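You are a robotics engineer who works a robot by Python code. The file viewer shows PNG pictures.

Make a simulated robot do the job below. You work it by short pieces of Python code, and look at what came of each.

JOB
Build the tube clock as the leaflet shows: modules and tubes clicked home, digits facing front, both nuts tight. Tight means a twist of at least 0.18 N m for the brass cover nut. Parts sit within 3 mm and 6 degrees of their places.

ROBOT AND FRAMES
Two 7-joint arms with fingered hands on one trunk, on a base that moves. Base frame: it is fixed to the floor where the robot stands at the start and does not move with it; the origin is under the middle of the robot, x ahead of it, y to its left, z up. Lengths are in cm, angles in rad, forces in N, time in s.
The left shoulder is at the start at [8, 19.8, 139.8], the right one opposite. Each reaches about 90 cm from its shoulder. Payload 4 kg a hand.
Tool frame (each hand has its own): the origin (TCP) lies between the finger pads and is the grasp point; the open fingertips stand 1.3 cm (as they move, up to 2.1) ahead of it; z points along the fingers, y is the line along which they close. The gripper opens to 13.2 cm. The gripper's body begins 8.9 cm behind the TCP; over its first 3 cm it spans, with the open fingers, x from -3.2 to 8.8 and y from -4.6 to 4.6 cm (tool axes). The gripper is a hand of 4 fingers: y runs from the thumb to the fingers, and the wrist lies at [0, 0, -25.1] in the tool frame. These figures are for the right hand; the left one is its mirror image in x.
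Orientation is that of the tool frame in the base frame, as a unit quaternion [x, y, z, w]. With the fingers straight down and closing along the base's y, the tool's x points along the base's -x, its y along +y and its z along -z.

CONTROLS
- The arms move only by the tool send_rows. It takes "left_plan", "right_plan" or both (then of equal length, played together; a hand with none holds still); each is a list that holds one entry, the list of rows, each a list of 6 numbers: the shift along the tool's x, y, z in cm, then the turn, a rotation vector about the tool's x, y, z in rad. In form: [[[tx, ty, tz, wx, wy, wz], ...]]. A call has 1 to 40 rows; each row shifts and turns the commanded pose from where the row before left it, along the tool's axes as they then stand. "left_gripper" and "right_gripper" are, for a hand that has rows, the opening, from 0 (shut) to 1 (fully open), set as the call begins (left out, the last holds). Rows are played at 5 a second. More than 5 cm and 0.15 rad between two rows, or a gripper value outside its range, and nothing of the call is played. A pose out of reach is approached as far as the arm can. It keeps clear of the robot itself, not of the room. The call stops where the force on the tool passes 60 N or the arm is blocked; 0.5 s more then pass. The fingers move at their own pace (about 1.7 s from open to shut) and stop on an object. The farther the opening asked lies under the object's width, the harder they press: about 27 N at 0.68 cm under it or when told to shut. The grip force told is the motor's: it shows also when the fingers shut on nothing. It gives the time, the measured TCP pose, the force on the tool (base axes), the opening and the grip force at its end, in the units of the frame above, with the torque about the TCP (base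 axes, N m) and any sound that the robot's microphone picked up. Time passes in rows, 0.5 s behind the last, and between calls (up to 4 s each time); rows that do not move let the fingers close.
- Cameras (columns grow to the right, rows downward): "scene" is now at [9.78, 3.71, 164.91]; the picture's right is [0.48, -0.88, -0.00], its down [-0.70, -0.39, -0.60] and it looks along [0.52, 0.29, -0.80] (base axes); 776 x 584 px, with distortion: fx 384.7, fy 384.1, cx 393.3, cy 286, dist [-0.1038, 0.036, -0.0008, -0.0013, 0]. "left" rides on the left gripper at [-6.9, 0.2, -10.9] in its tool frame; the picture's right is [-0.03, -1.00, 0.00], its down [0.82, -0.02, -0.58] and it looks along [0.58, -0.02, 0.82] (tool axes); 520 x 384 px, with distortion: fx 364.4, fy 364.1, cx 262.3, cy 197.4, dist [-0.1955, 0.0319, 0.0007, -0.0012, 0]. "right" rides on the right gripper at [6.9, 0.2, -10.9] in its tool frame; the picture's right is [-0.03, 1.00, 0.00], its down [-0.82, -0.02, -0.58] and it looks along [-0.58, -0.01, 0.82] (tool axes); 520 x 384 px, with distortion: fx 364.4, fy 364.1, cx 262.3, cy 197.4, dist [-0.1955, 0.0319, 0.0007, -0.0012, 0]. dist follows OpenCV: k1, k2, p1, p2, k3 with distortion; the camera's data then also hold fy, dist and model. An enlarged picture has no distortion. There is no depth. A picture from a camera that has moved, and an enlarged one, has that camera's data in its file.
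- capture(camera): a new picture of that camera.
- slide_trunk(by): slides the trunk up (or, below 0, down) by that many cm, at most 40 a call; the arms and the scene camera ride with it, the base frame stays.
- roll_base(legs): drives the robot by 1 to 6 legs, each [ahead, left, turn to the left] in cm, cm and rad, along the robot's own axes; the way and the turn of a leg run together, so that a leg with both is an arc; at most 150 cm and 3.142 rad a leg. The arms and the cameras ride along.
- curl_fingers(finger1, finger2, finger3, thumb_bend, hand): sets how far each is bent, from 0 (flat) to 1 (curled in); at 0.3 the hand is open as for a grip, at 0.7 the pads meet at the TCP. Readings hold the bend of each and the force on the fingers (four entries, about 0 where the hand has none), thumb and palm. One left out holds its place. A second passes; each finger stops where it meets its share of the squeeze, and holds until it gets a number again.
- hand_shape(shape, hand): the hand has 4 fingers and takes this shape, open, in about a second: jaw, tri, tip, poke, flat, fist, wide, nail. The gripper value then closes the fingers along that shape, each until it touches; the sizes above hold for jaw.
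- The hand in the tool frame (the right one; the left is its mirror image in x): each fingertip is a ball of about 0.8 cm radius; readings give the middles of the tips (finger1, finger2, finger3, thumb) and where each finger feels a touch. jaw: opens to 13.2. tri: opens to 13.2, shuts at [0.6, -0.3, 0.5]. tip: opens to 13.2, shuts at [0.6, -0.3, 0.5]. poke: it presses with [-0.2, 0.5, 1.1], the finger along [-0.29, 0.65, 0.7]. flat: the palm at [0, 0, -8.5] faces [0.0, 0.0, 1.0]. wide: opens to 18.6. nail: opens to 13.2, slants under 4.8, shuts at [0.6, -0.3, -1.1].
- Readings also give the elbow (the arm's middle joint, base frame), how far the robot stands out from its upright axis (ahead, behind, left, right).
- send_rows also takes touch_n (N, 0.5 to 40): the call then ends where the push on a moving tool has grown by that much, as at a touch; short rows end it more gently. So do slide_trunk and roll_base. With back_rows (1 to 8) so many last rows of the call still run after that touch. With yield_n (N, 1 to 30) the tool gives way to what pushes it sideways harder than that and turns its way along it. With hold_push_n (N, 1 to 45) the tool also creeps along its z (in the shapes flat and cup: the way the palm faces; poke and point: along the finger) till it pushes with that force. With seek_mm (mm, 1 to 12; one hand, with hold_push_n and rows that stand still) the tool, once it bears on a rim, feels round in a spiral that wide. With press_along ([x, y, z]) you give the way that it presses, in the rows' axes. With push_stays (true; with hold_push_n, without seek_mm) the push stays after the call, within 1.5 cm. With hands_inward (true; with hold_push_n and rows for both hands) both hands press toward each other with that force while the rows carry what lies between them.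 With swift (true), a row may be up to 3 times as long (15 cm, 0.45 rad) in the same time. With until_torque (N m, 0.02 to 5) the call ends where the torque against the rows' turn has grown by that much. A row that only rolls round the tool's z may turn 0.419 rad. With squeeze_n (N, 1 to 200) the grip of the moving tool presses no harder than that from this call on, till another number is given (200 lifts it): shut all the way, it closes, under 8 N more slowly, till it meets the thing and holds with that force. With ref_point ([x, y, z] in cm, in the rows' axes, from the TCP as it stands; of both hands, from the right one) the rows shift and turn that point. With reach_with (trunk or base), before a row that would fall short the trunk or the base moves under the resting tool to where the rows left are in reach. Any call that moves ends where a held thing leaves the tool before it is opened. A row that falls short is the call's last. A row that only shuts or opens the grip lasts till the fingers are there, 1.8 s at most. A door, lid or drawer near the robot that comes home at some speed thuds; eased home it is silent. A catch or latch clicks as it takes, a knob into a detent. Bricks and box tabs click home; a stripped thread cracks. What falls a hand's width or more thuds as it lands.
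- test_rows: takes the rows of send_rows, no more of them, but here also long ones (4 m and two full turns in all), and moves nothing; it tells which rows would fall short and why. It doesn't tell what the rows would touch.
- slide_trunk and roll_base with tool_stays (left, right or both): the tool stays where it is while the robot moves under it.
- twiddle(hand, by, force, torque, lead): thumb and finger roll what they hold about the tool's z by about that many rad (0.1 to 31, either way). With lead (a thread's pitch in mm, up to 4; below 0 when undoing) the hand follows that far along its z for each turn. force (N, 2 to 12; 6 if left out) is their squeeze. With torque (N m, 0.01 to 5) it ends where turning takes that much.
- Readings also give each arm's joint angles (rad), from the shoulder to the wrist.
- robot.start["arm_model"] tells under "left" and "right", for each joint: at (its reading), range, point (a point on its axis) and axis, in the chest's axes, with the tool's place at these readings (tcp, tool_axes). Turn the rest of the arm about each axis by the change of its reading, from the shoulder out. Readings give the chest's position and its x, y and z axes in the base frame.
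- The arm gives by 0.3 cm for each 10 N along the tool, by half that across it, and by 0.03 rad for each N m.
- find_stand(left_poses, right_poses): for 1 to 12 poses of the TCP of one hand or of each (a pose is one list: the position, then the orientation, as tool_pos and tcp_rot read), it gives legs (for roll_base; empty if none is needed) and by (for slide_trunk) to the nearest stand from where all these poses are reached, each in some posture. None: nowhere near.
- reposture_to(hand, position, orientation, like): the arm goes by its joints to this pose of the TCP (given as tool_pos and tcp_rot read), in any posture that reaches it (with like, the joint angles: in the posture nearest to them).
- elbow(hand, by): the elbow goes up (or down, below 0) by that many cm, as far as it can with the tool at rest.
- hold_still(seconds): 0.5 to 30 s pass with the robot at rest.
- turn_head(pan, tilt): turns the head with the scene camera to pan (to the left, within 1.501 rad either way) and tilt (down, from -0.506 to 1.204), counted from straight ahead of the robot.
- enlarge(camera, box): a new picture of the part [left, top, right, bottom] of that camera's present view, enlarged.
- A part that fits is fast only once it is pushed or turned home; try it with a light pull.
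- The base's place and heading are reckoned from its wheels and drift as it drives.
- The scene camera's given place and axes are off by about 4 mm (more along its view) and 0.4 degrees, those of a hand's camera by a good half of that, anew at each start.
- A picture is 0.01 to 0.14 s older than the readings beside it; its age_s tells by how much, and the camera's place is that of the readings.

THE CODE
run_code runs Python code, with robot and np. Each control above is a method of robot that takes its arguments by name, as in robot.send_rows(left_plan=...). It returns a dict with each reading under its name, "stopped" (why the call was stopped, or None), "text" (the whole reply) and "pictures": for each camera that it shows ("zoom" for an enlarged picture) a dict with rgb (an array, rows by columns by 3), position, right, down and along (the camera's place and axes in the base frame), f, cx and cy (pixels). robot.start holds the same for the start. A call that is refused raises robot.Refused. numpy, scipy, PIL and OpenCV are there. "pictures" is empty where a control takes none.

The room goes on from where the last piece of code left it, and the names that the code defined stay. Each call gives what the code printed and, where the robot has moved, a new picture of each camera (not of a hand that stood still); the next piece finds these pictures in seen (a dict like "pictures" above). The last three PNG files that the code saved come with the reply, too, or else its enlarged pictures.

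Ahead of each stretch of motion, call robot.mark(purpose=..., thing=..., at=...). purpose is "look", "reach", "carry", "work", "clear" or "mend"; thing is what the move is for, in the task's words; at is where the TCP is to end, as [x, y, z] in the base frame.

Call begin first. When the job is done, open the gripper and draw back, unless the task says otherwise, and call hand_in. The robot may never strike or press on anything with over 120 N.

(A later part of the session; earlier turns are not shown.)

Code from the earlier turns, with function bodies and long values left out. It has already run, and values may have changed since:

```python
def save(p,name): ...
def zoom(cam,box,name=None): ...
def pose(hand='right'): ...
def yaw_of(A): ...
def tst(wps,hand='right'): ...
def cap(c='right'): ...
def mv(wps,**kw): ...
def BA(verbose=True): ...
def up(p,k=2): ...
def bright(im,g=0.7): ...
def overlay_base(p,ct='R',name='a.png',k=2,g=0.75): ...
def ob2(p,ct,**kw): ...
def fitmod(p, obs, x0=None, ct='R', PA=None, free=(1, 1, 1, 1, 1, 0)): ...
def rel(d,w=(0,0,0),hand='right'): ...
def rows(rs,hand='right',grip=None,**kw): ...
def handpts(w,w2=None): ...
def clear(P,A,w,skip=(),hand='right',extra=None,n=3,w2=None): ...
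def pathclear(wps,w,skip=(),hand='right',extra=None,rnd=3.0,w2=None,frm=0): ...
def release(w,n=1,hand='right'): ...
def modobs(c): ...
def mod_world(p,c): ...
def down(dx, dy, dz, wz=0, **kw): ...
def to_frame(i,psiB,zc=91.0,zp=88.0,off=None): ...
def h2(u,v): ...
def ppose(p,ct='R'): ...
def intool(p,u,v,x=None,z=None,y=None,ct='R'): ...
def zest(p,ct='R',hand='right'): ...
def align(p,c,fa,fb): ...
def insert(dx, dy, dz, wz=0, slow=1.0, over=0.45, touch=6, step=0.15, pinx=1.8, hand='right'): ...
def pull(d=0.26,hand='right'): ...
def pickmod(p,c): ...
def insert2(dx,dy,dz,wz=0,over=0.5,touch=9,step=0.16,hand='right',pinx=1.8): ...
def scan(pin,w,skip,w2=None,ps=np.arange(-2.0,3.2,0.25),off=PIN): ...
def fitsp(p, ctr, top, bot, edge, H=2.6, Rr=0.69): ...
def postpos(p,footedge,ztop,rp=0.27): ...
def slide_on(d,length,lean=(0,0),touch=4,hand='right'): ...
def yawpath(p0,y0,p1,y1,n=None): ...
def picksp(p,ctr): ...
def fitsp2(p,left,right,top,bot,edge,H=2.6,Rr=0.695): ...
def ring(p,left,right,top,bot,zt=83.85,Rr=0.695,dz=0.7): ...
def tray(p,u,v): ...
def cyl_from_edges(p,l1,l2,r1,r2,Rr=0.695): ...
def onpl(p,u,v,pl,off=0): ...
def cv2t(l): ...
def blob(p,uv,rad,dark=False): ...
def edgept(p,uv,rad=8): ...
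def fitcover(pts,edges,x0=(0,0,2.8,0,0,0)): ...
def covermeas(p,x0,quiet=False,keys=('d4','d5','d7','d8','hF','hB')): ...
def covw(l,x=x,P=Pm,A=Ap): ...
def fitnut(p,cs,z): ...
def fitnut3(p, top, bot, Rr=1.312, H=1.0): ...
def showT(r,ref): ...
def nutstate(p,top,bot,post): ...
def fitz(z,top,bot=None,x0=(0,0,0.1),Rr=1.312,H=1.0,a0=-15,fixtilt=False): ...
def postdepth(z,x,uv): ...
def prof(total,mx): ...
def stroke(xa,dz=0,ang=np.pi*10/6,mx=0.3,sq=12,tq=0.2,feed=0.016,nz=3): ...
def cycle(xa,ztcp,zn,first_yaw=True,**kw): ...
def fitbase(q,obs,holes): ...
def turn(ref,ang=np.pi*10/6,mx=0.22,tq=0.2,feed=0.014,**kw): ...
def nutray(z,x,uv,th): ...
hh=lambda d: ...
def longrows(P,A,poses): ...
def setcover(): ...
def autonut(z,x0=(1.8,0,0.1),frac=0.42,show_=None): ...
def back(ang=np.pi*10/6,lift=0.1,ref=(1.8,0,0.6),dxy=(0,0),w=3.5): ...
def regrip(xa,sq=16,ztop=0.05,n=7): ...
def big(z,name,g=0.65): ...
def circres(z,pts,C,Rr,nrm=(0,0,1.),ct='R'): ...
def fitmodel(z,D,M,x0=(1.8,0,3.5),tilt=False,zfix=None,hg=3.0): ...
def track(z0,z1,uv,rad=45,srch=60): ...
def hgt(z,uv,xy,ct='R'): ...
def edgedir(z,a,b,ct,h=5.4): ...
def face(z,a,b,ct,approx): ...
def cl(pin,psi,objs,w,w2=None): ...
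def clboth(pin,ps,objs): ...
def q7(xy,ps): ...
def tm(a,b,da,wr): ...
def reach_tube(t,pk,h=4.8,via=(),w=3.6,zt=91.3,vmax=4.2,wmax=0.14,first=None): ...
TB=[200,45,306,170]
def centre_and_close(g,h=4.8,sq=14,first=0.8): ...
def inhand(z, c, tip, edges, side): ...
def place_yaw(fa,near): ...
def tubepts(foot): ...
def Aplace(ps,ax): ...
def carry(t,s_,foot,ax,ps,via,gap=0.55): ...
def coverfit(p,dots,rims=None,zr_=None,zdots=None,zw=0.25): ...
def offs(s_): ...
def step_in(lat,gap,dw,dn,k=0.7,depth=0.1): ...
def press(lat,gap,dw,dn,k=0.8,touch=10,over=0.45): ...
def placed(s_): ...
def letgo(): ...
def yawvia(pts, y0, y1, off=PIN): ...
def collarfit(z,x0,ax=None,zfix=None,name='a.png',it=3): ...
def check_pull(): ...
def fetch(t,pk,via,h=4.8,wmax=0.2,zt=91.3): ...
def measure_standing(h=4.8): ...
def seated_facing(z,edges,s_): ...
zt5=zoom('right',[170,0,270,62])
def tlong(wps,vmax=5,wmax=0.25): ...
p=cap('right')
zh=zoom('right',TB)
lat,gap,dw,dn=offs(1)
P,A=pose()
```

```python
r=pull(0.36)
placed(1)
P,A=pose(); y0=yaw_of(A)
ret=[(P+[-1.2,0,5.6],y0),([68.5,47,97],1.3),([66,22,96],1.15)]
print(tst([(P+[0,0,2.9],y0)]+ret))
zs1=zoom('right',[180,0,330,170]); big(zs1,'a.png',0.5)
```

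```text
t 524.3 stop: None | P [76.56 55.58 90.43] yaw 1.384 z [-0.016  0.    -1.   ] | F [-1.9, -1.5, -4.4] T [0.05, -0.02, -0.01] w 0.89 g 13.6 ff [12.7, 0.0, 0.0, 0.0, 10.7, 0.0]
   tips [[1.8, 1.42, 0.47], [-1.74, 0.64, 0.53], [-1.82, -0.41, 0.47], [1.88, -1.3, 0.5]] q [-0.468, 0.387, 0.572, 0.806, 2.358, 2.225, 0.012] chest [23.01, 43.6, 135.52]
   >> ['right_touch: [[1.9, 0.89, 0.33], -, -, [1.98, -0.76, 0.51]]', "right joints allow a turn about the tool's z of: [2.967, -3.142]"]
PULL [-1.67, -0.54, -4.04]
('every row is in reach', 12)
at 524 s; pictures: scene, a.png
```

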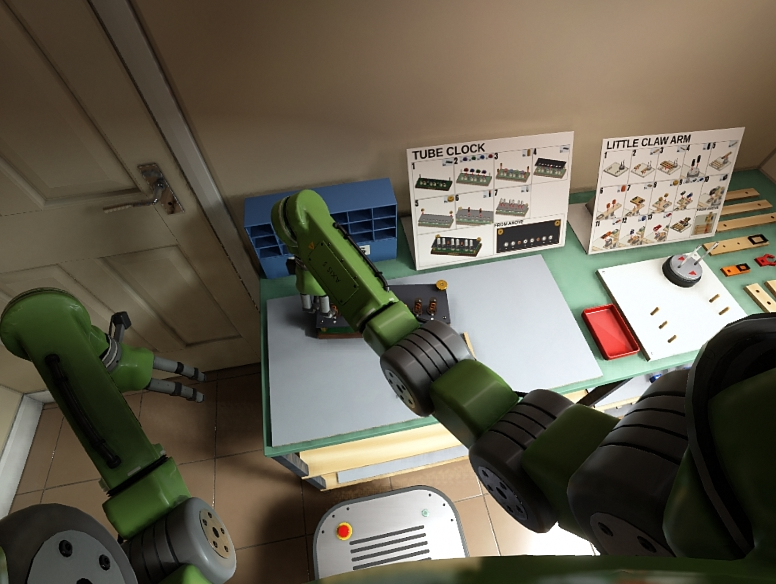

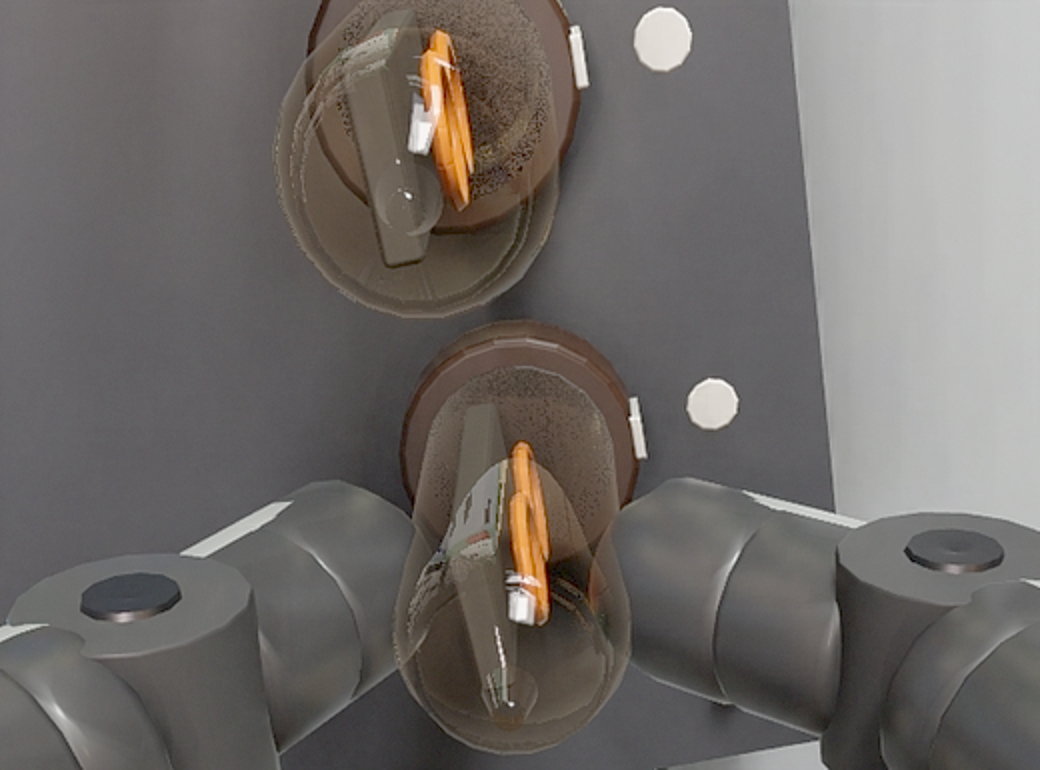

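```python
seated_facing(zs1,[((343,78),(384,262)),((388,64),(424,255))],2)
try: seated_facing(zt5,[((198,288),(386,600))],5)
except Exception as e: print(e)
r=letgo()
P,A=pose(); y0=yaw_of(A)
ret=[(P+[-1.2,0,2.8],y0),([68.5,47,97],1.3),([66,22,96],1.15)]
print(pathclear(ret,3.2,rnd=3.0),pathclear(ret,13,rnd=3.0))
robot.mark(purpose='clear',thing='tube clock',at=[66,22,96])
r=mv(ret,grip=13.2)
p=cap('right'); save(up(p),'b.png')
zc_=zoom('scene',[305,268,465,352]); big(zc_,'a.png',0.7)
```

```text
tube 2 facing error deg [-1.5 -2.6]
tube 5 facing error deg [-0.9]
t 527.4 stop: None | P [76.39 55.73 93.64] yaw 1.384 z [-0.014  0.001 -1.   ] | F [0.0, 0.2, 0.4] T [0.0, 0.02, 0.0] w 3.25 g 0.1 ff [0.0, 0.0, 0.0, 0.0, 0.0, 0.0]
   tips [[1.86, 2.37, 0.47], [-1.76, 2.41, 0.5], [-1.81, -2.37, 0.5], [1.9, -2.38, 0.48]] q [-0.471, 0.374, 0.66, 0.801, 2.283, 2.337, -0.059] chest [22.97, 43.59, 135.52]
   >> ["right joints allow a turn about the tool's z of: [3.142, -3.142]"]
[(1.48, 'tip1'), (1.6, 'tube1'), (2.55, 'tube2'), (2.95, 'tip2')] [(2.88, 'tip8'), (2.96, 'tip7'), (3.15, 'tip5'), (3.25, 'tip4')]
t 530.4 stop: None | P [66.32 21.93 95.84] yaw 1.155 z [ 0.002  0.004 -1.   ] | F [-0.9, 0.3, 0.1] T [0.0, -0.03, -0.04] w 13.17 g 0.1 ff [0.1, 0.0, 0.0, 0.0, 0.1, 0.0]
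   tips [[1.75, 7.39, 0.62], [-1.87, 7.37, 0.6], [-1.79, -7.43, 0.55], [1.82, -7.38, 0.5]] q [0.248, -0.681, 1.401, 1.248, 2.098, 2.578, -0.731] chest [22.85, 43.51, 135.98]
   >> ["right joints allow a turn about the tool's z of: [3.84, 0.0]"]
at 530 s; pictures: scene, right, b.png, a.png
```

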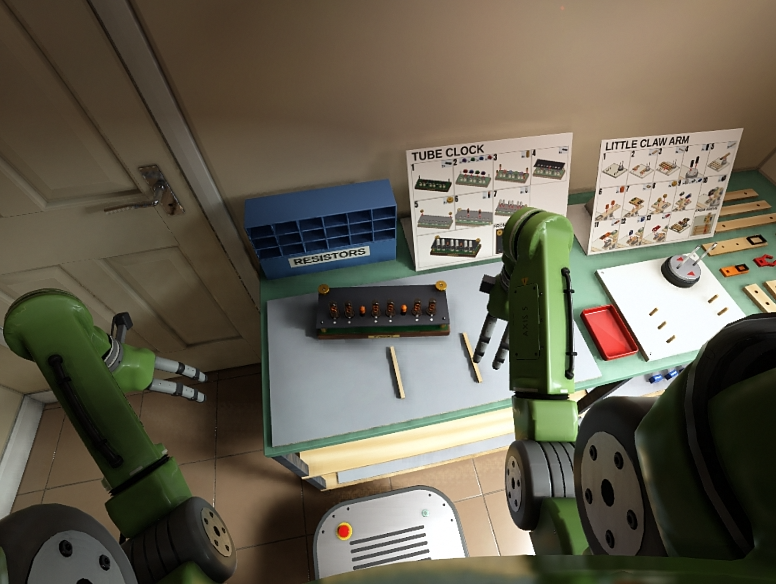

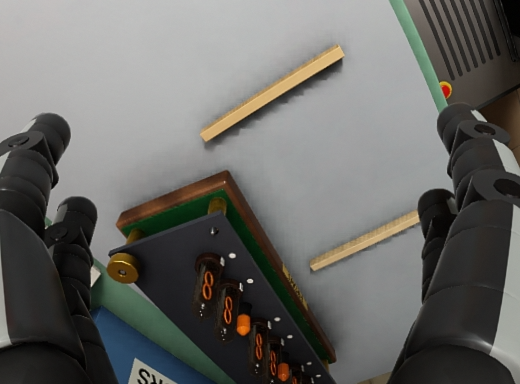

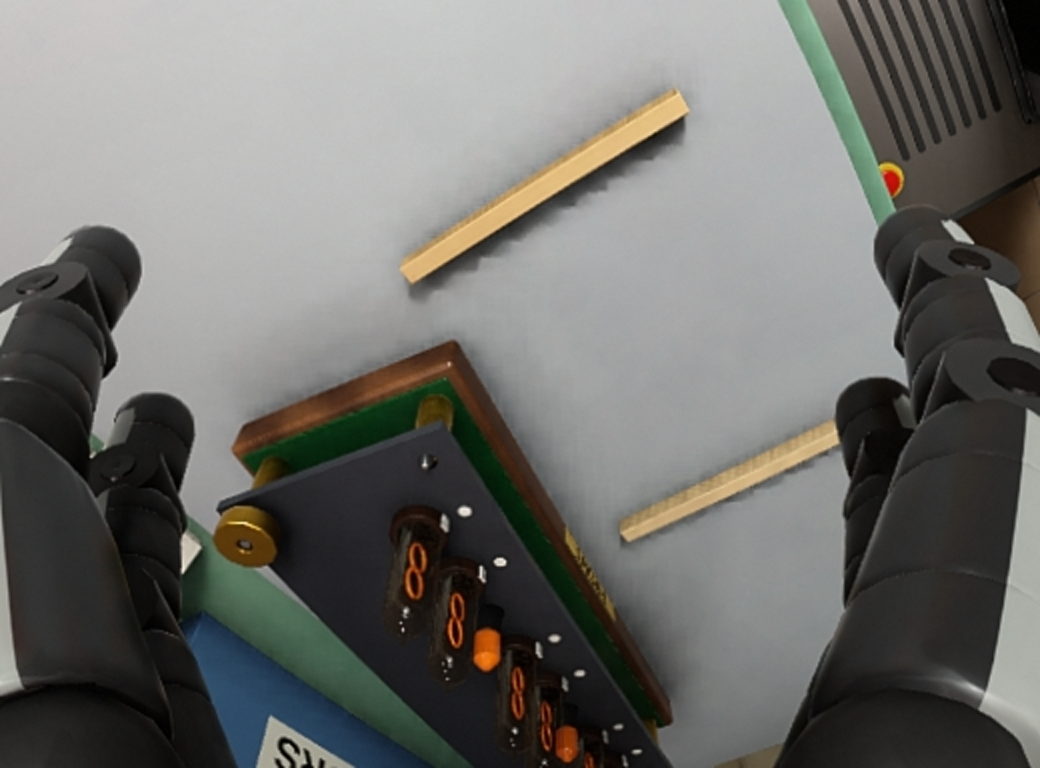

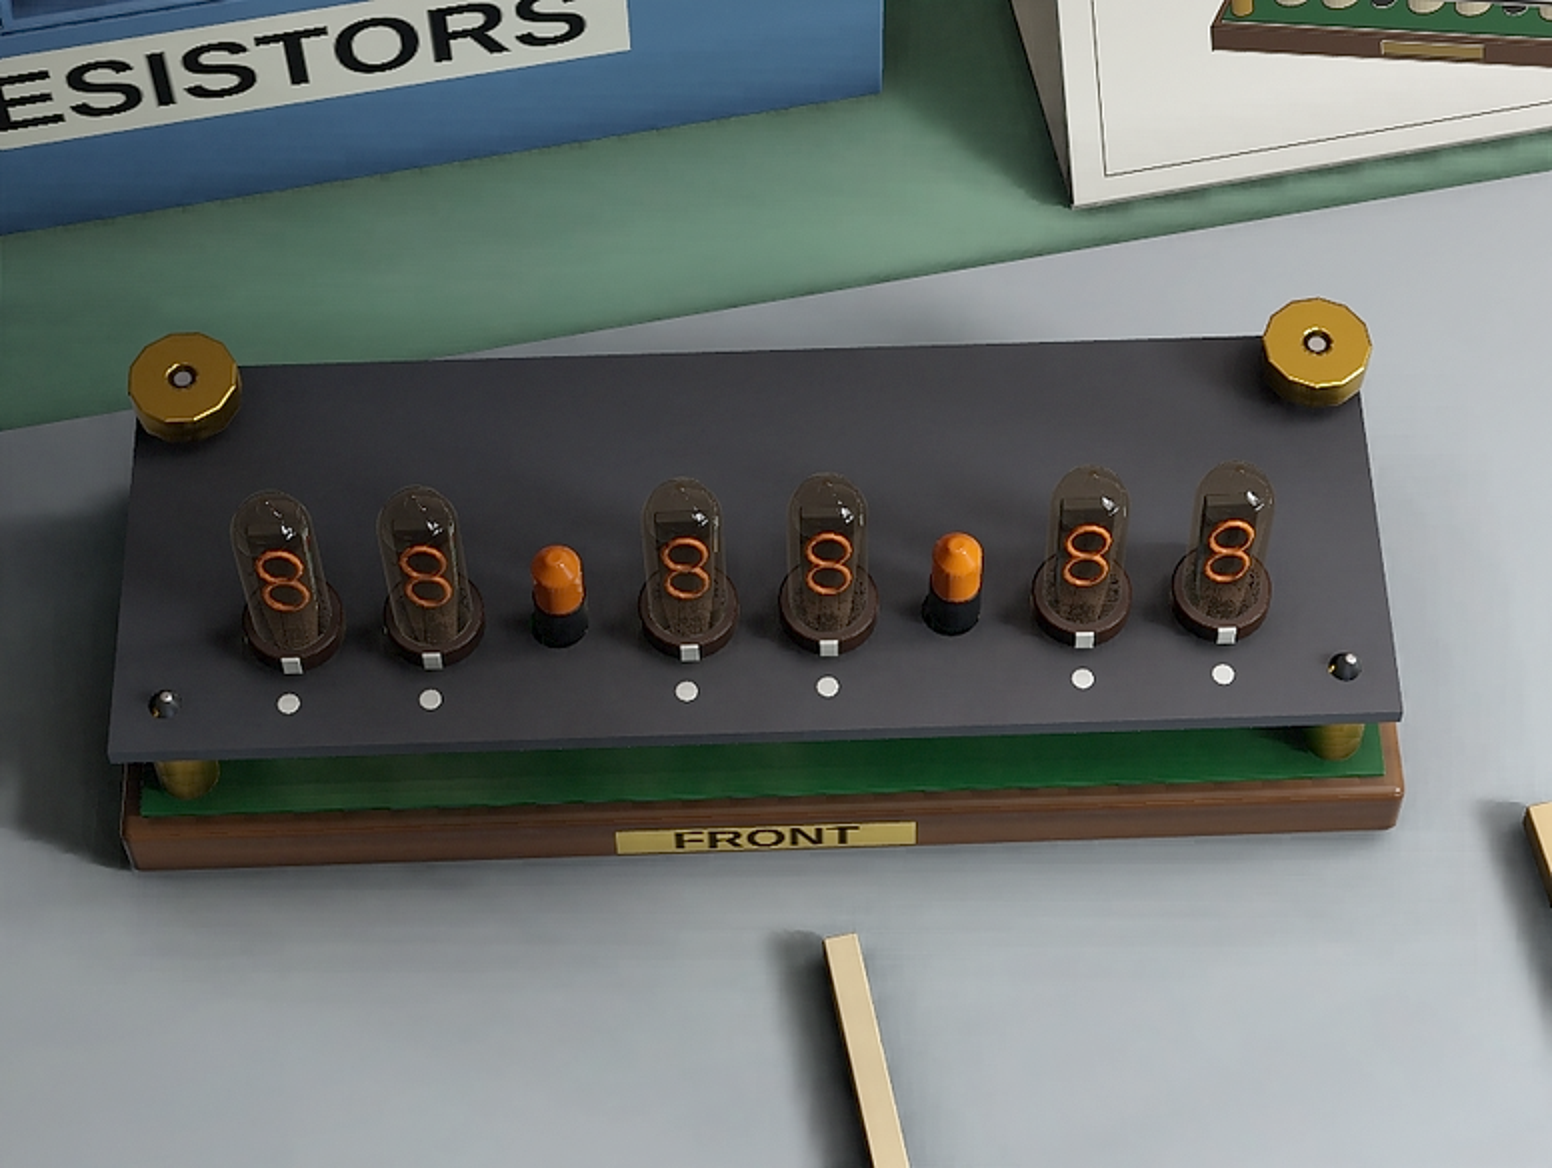

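```python
z1=zoom('scene',[402,130,578,272]); big(z1,'a.png',0.8)
z2=zoom('right',[95,215,335,384]); big(z2,'b.png',0.6)
```

```text
at 530 s; pictures: a.png, b.png
```

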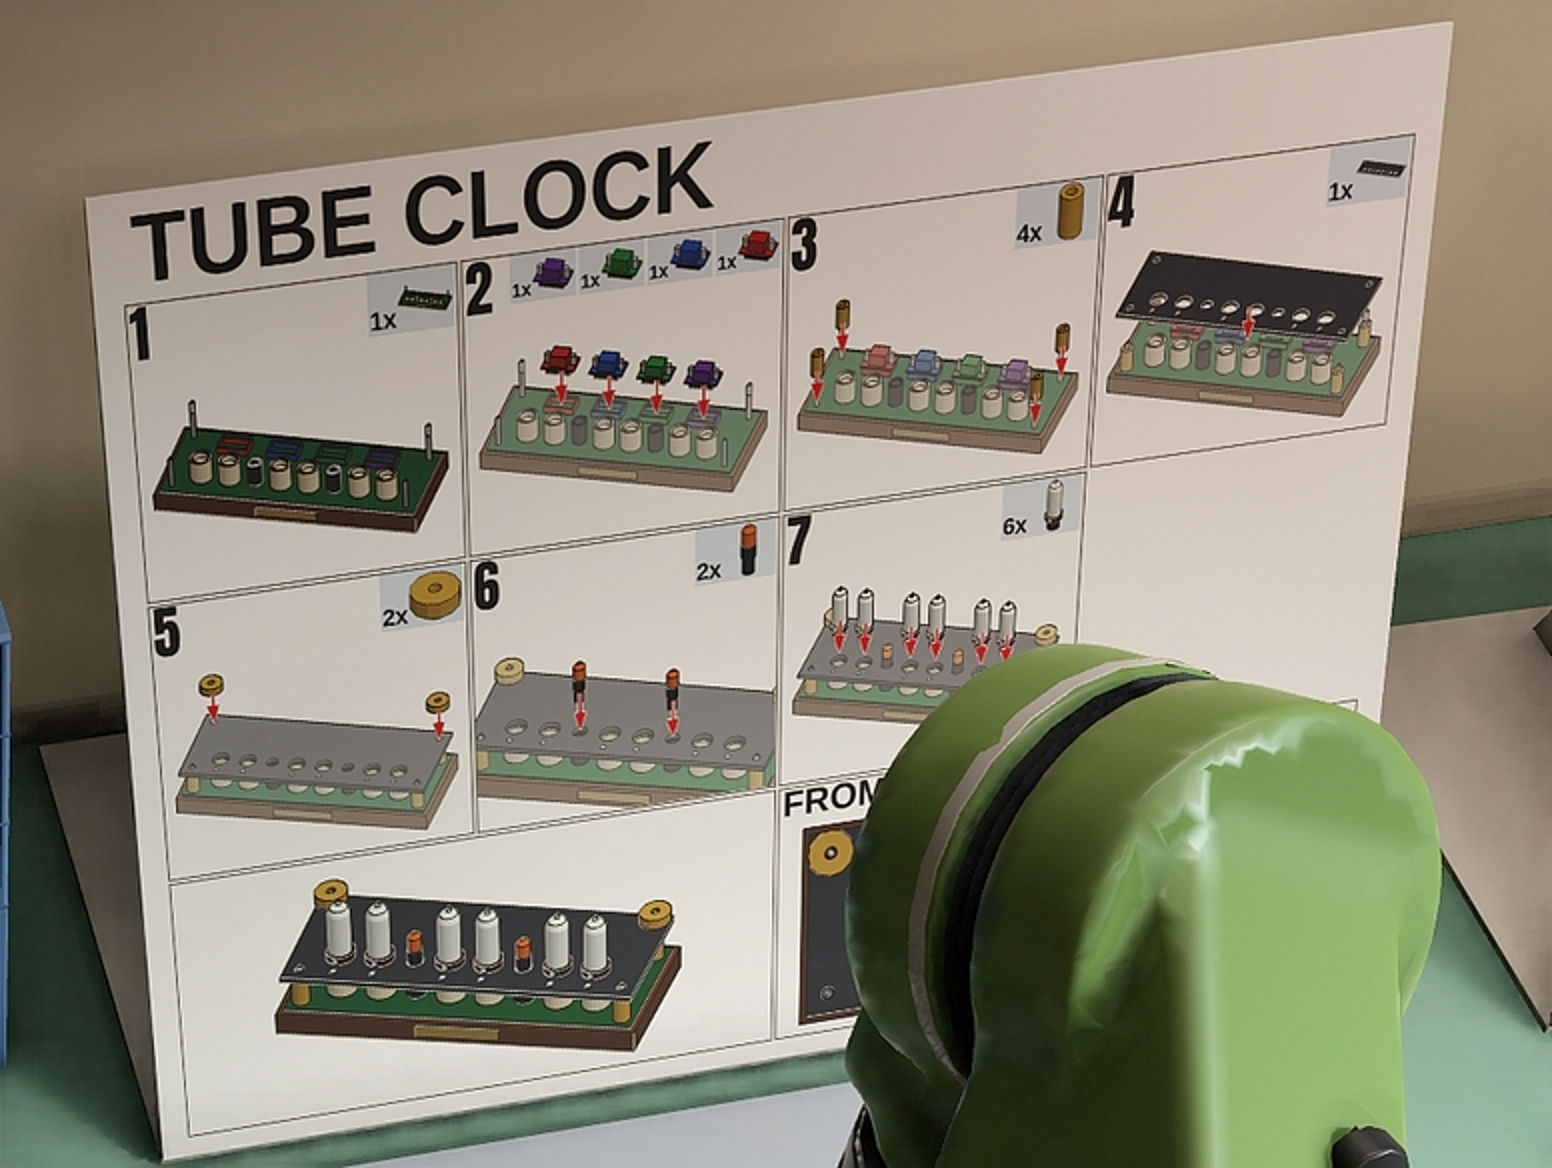

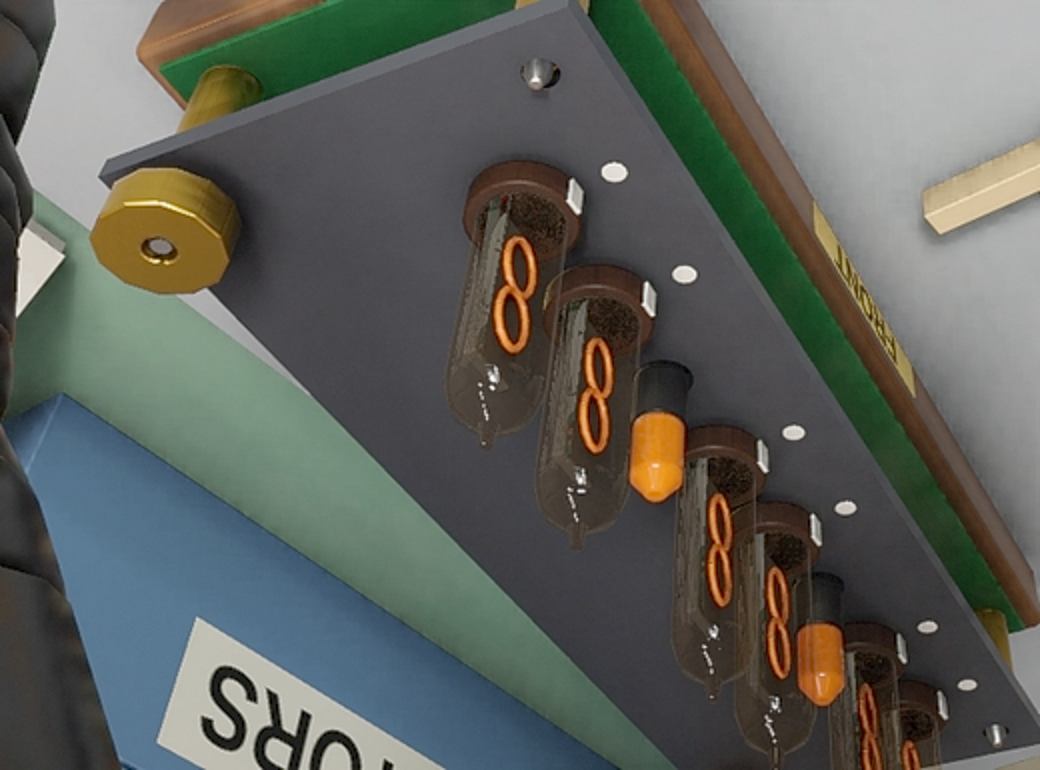

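Request:
hand_in()

```text
Handed in.
```

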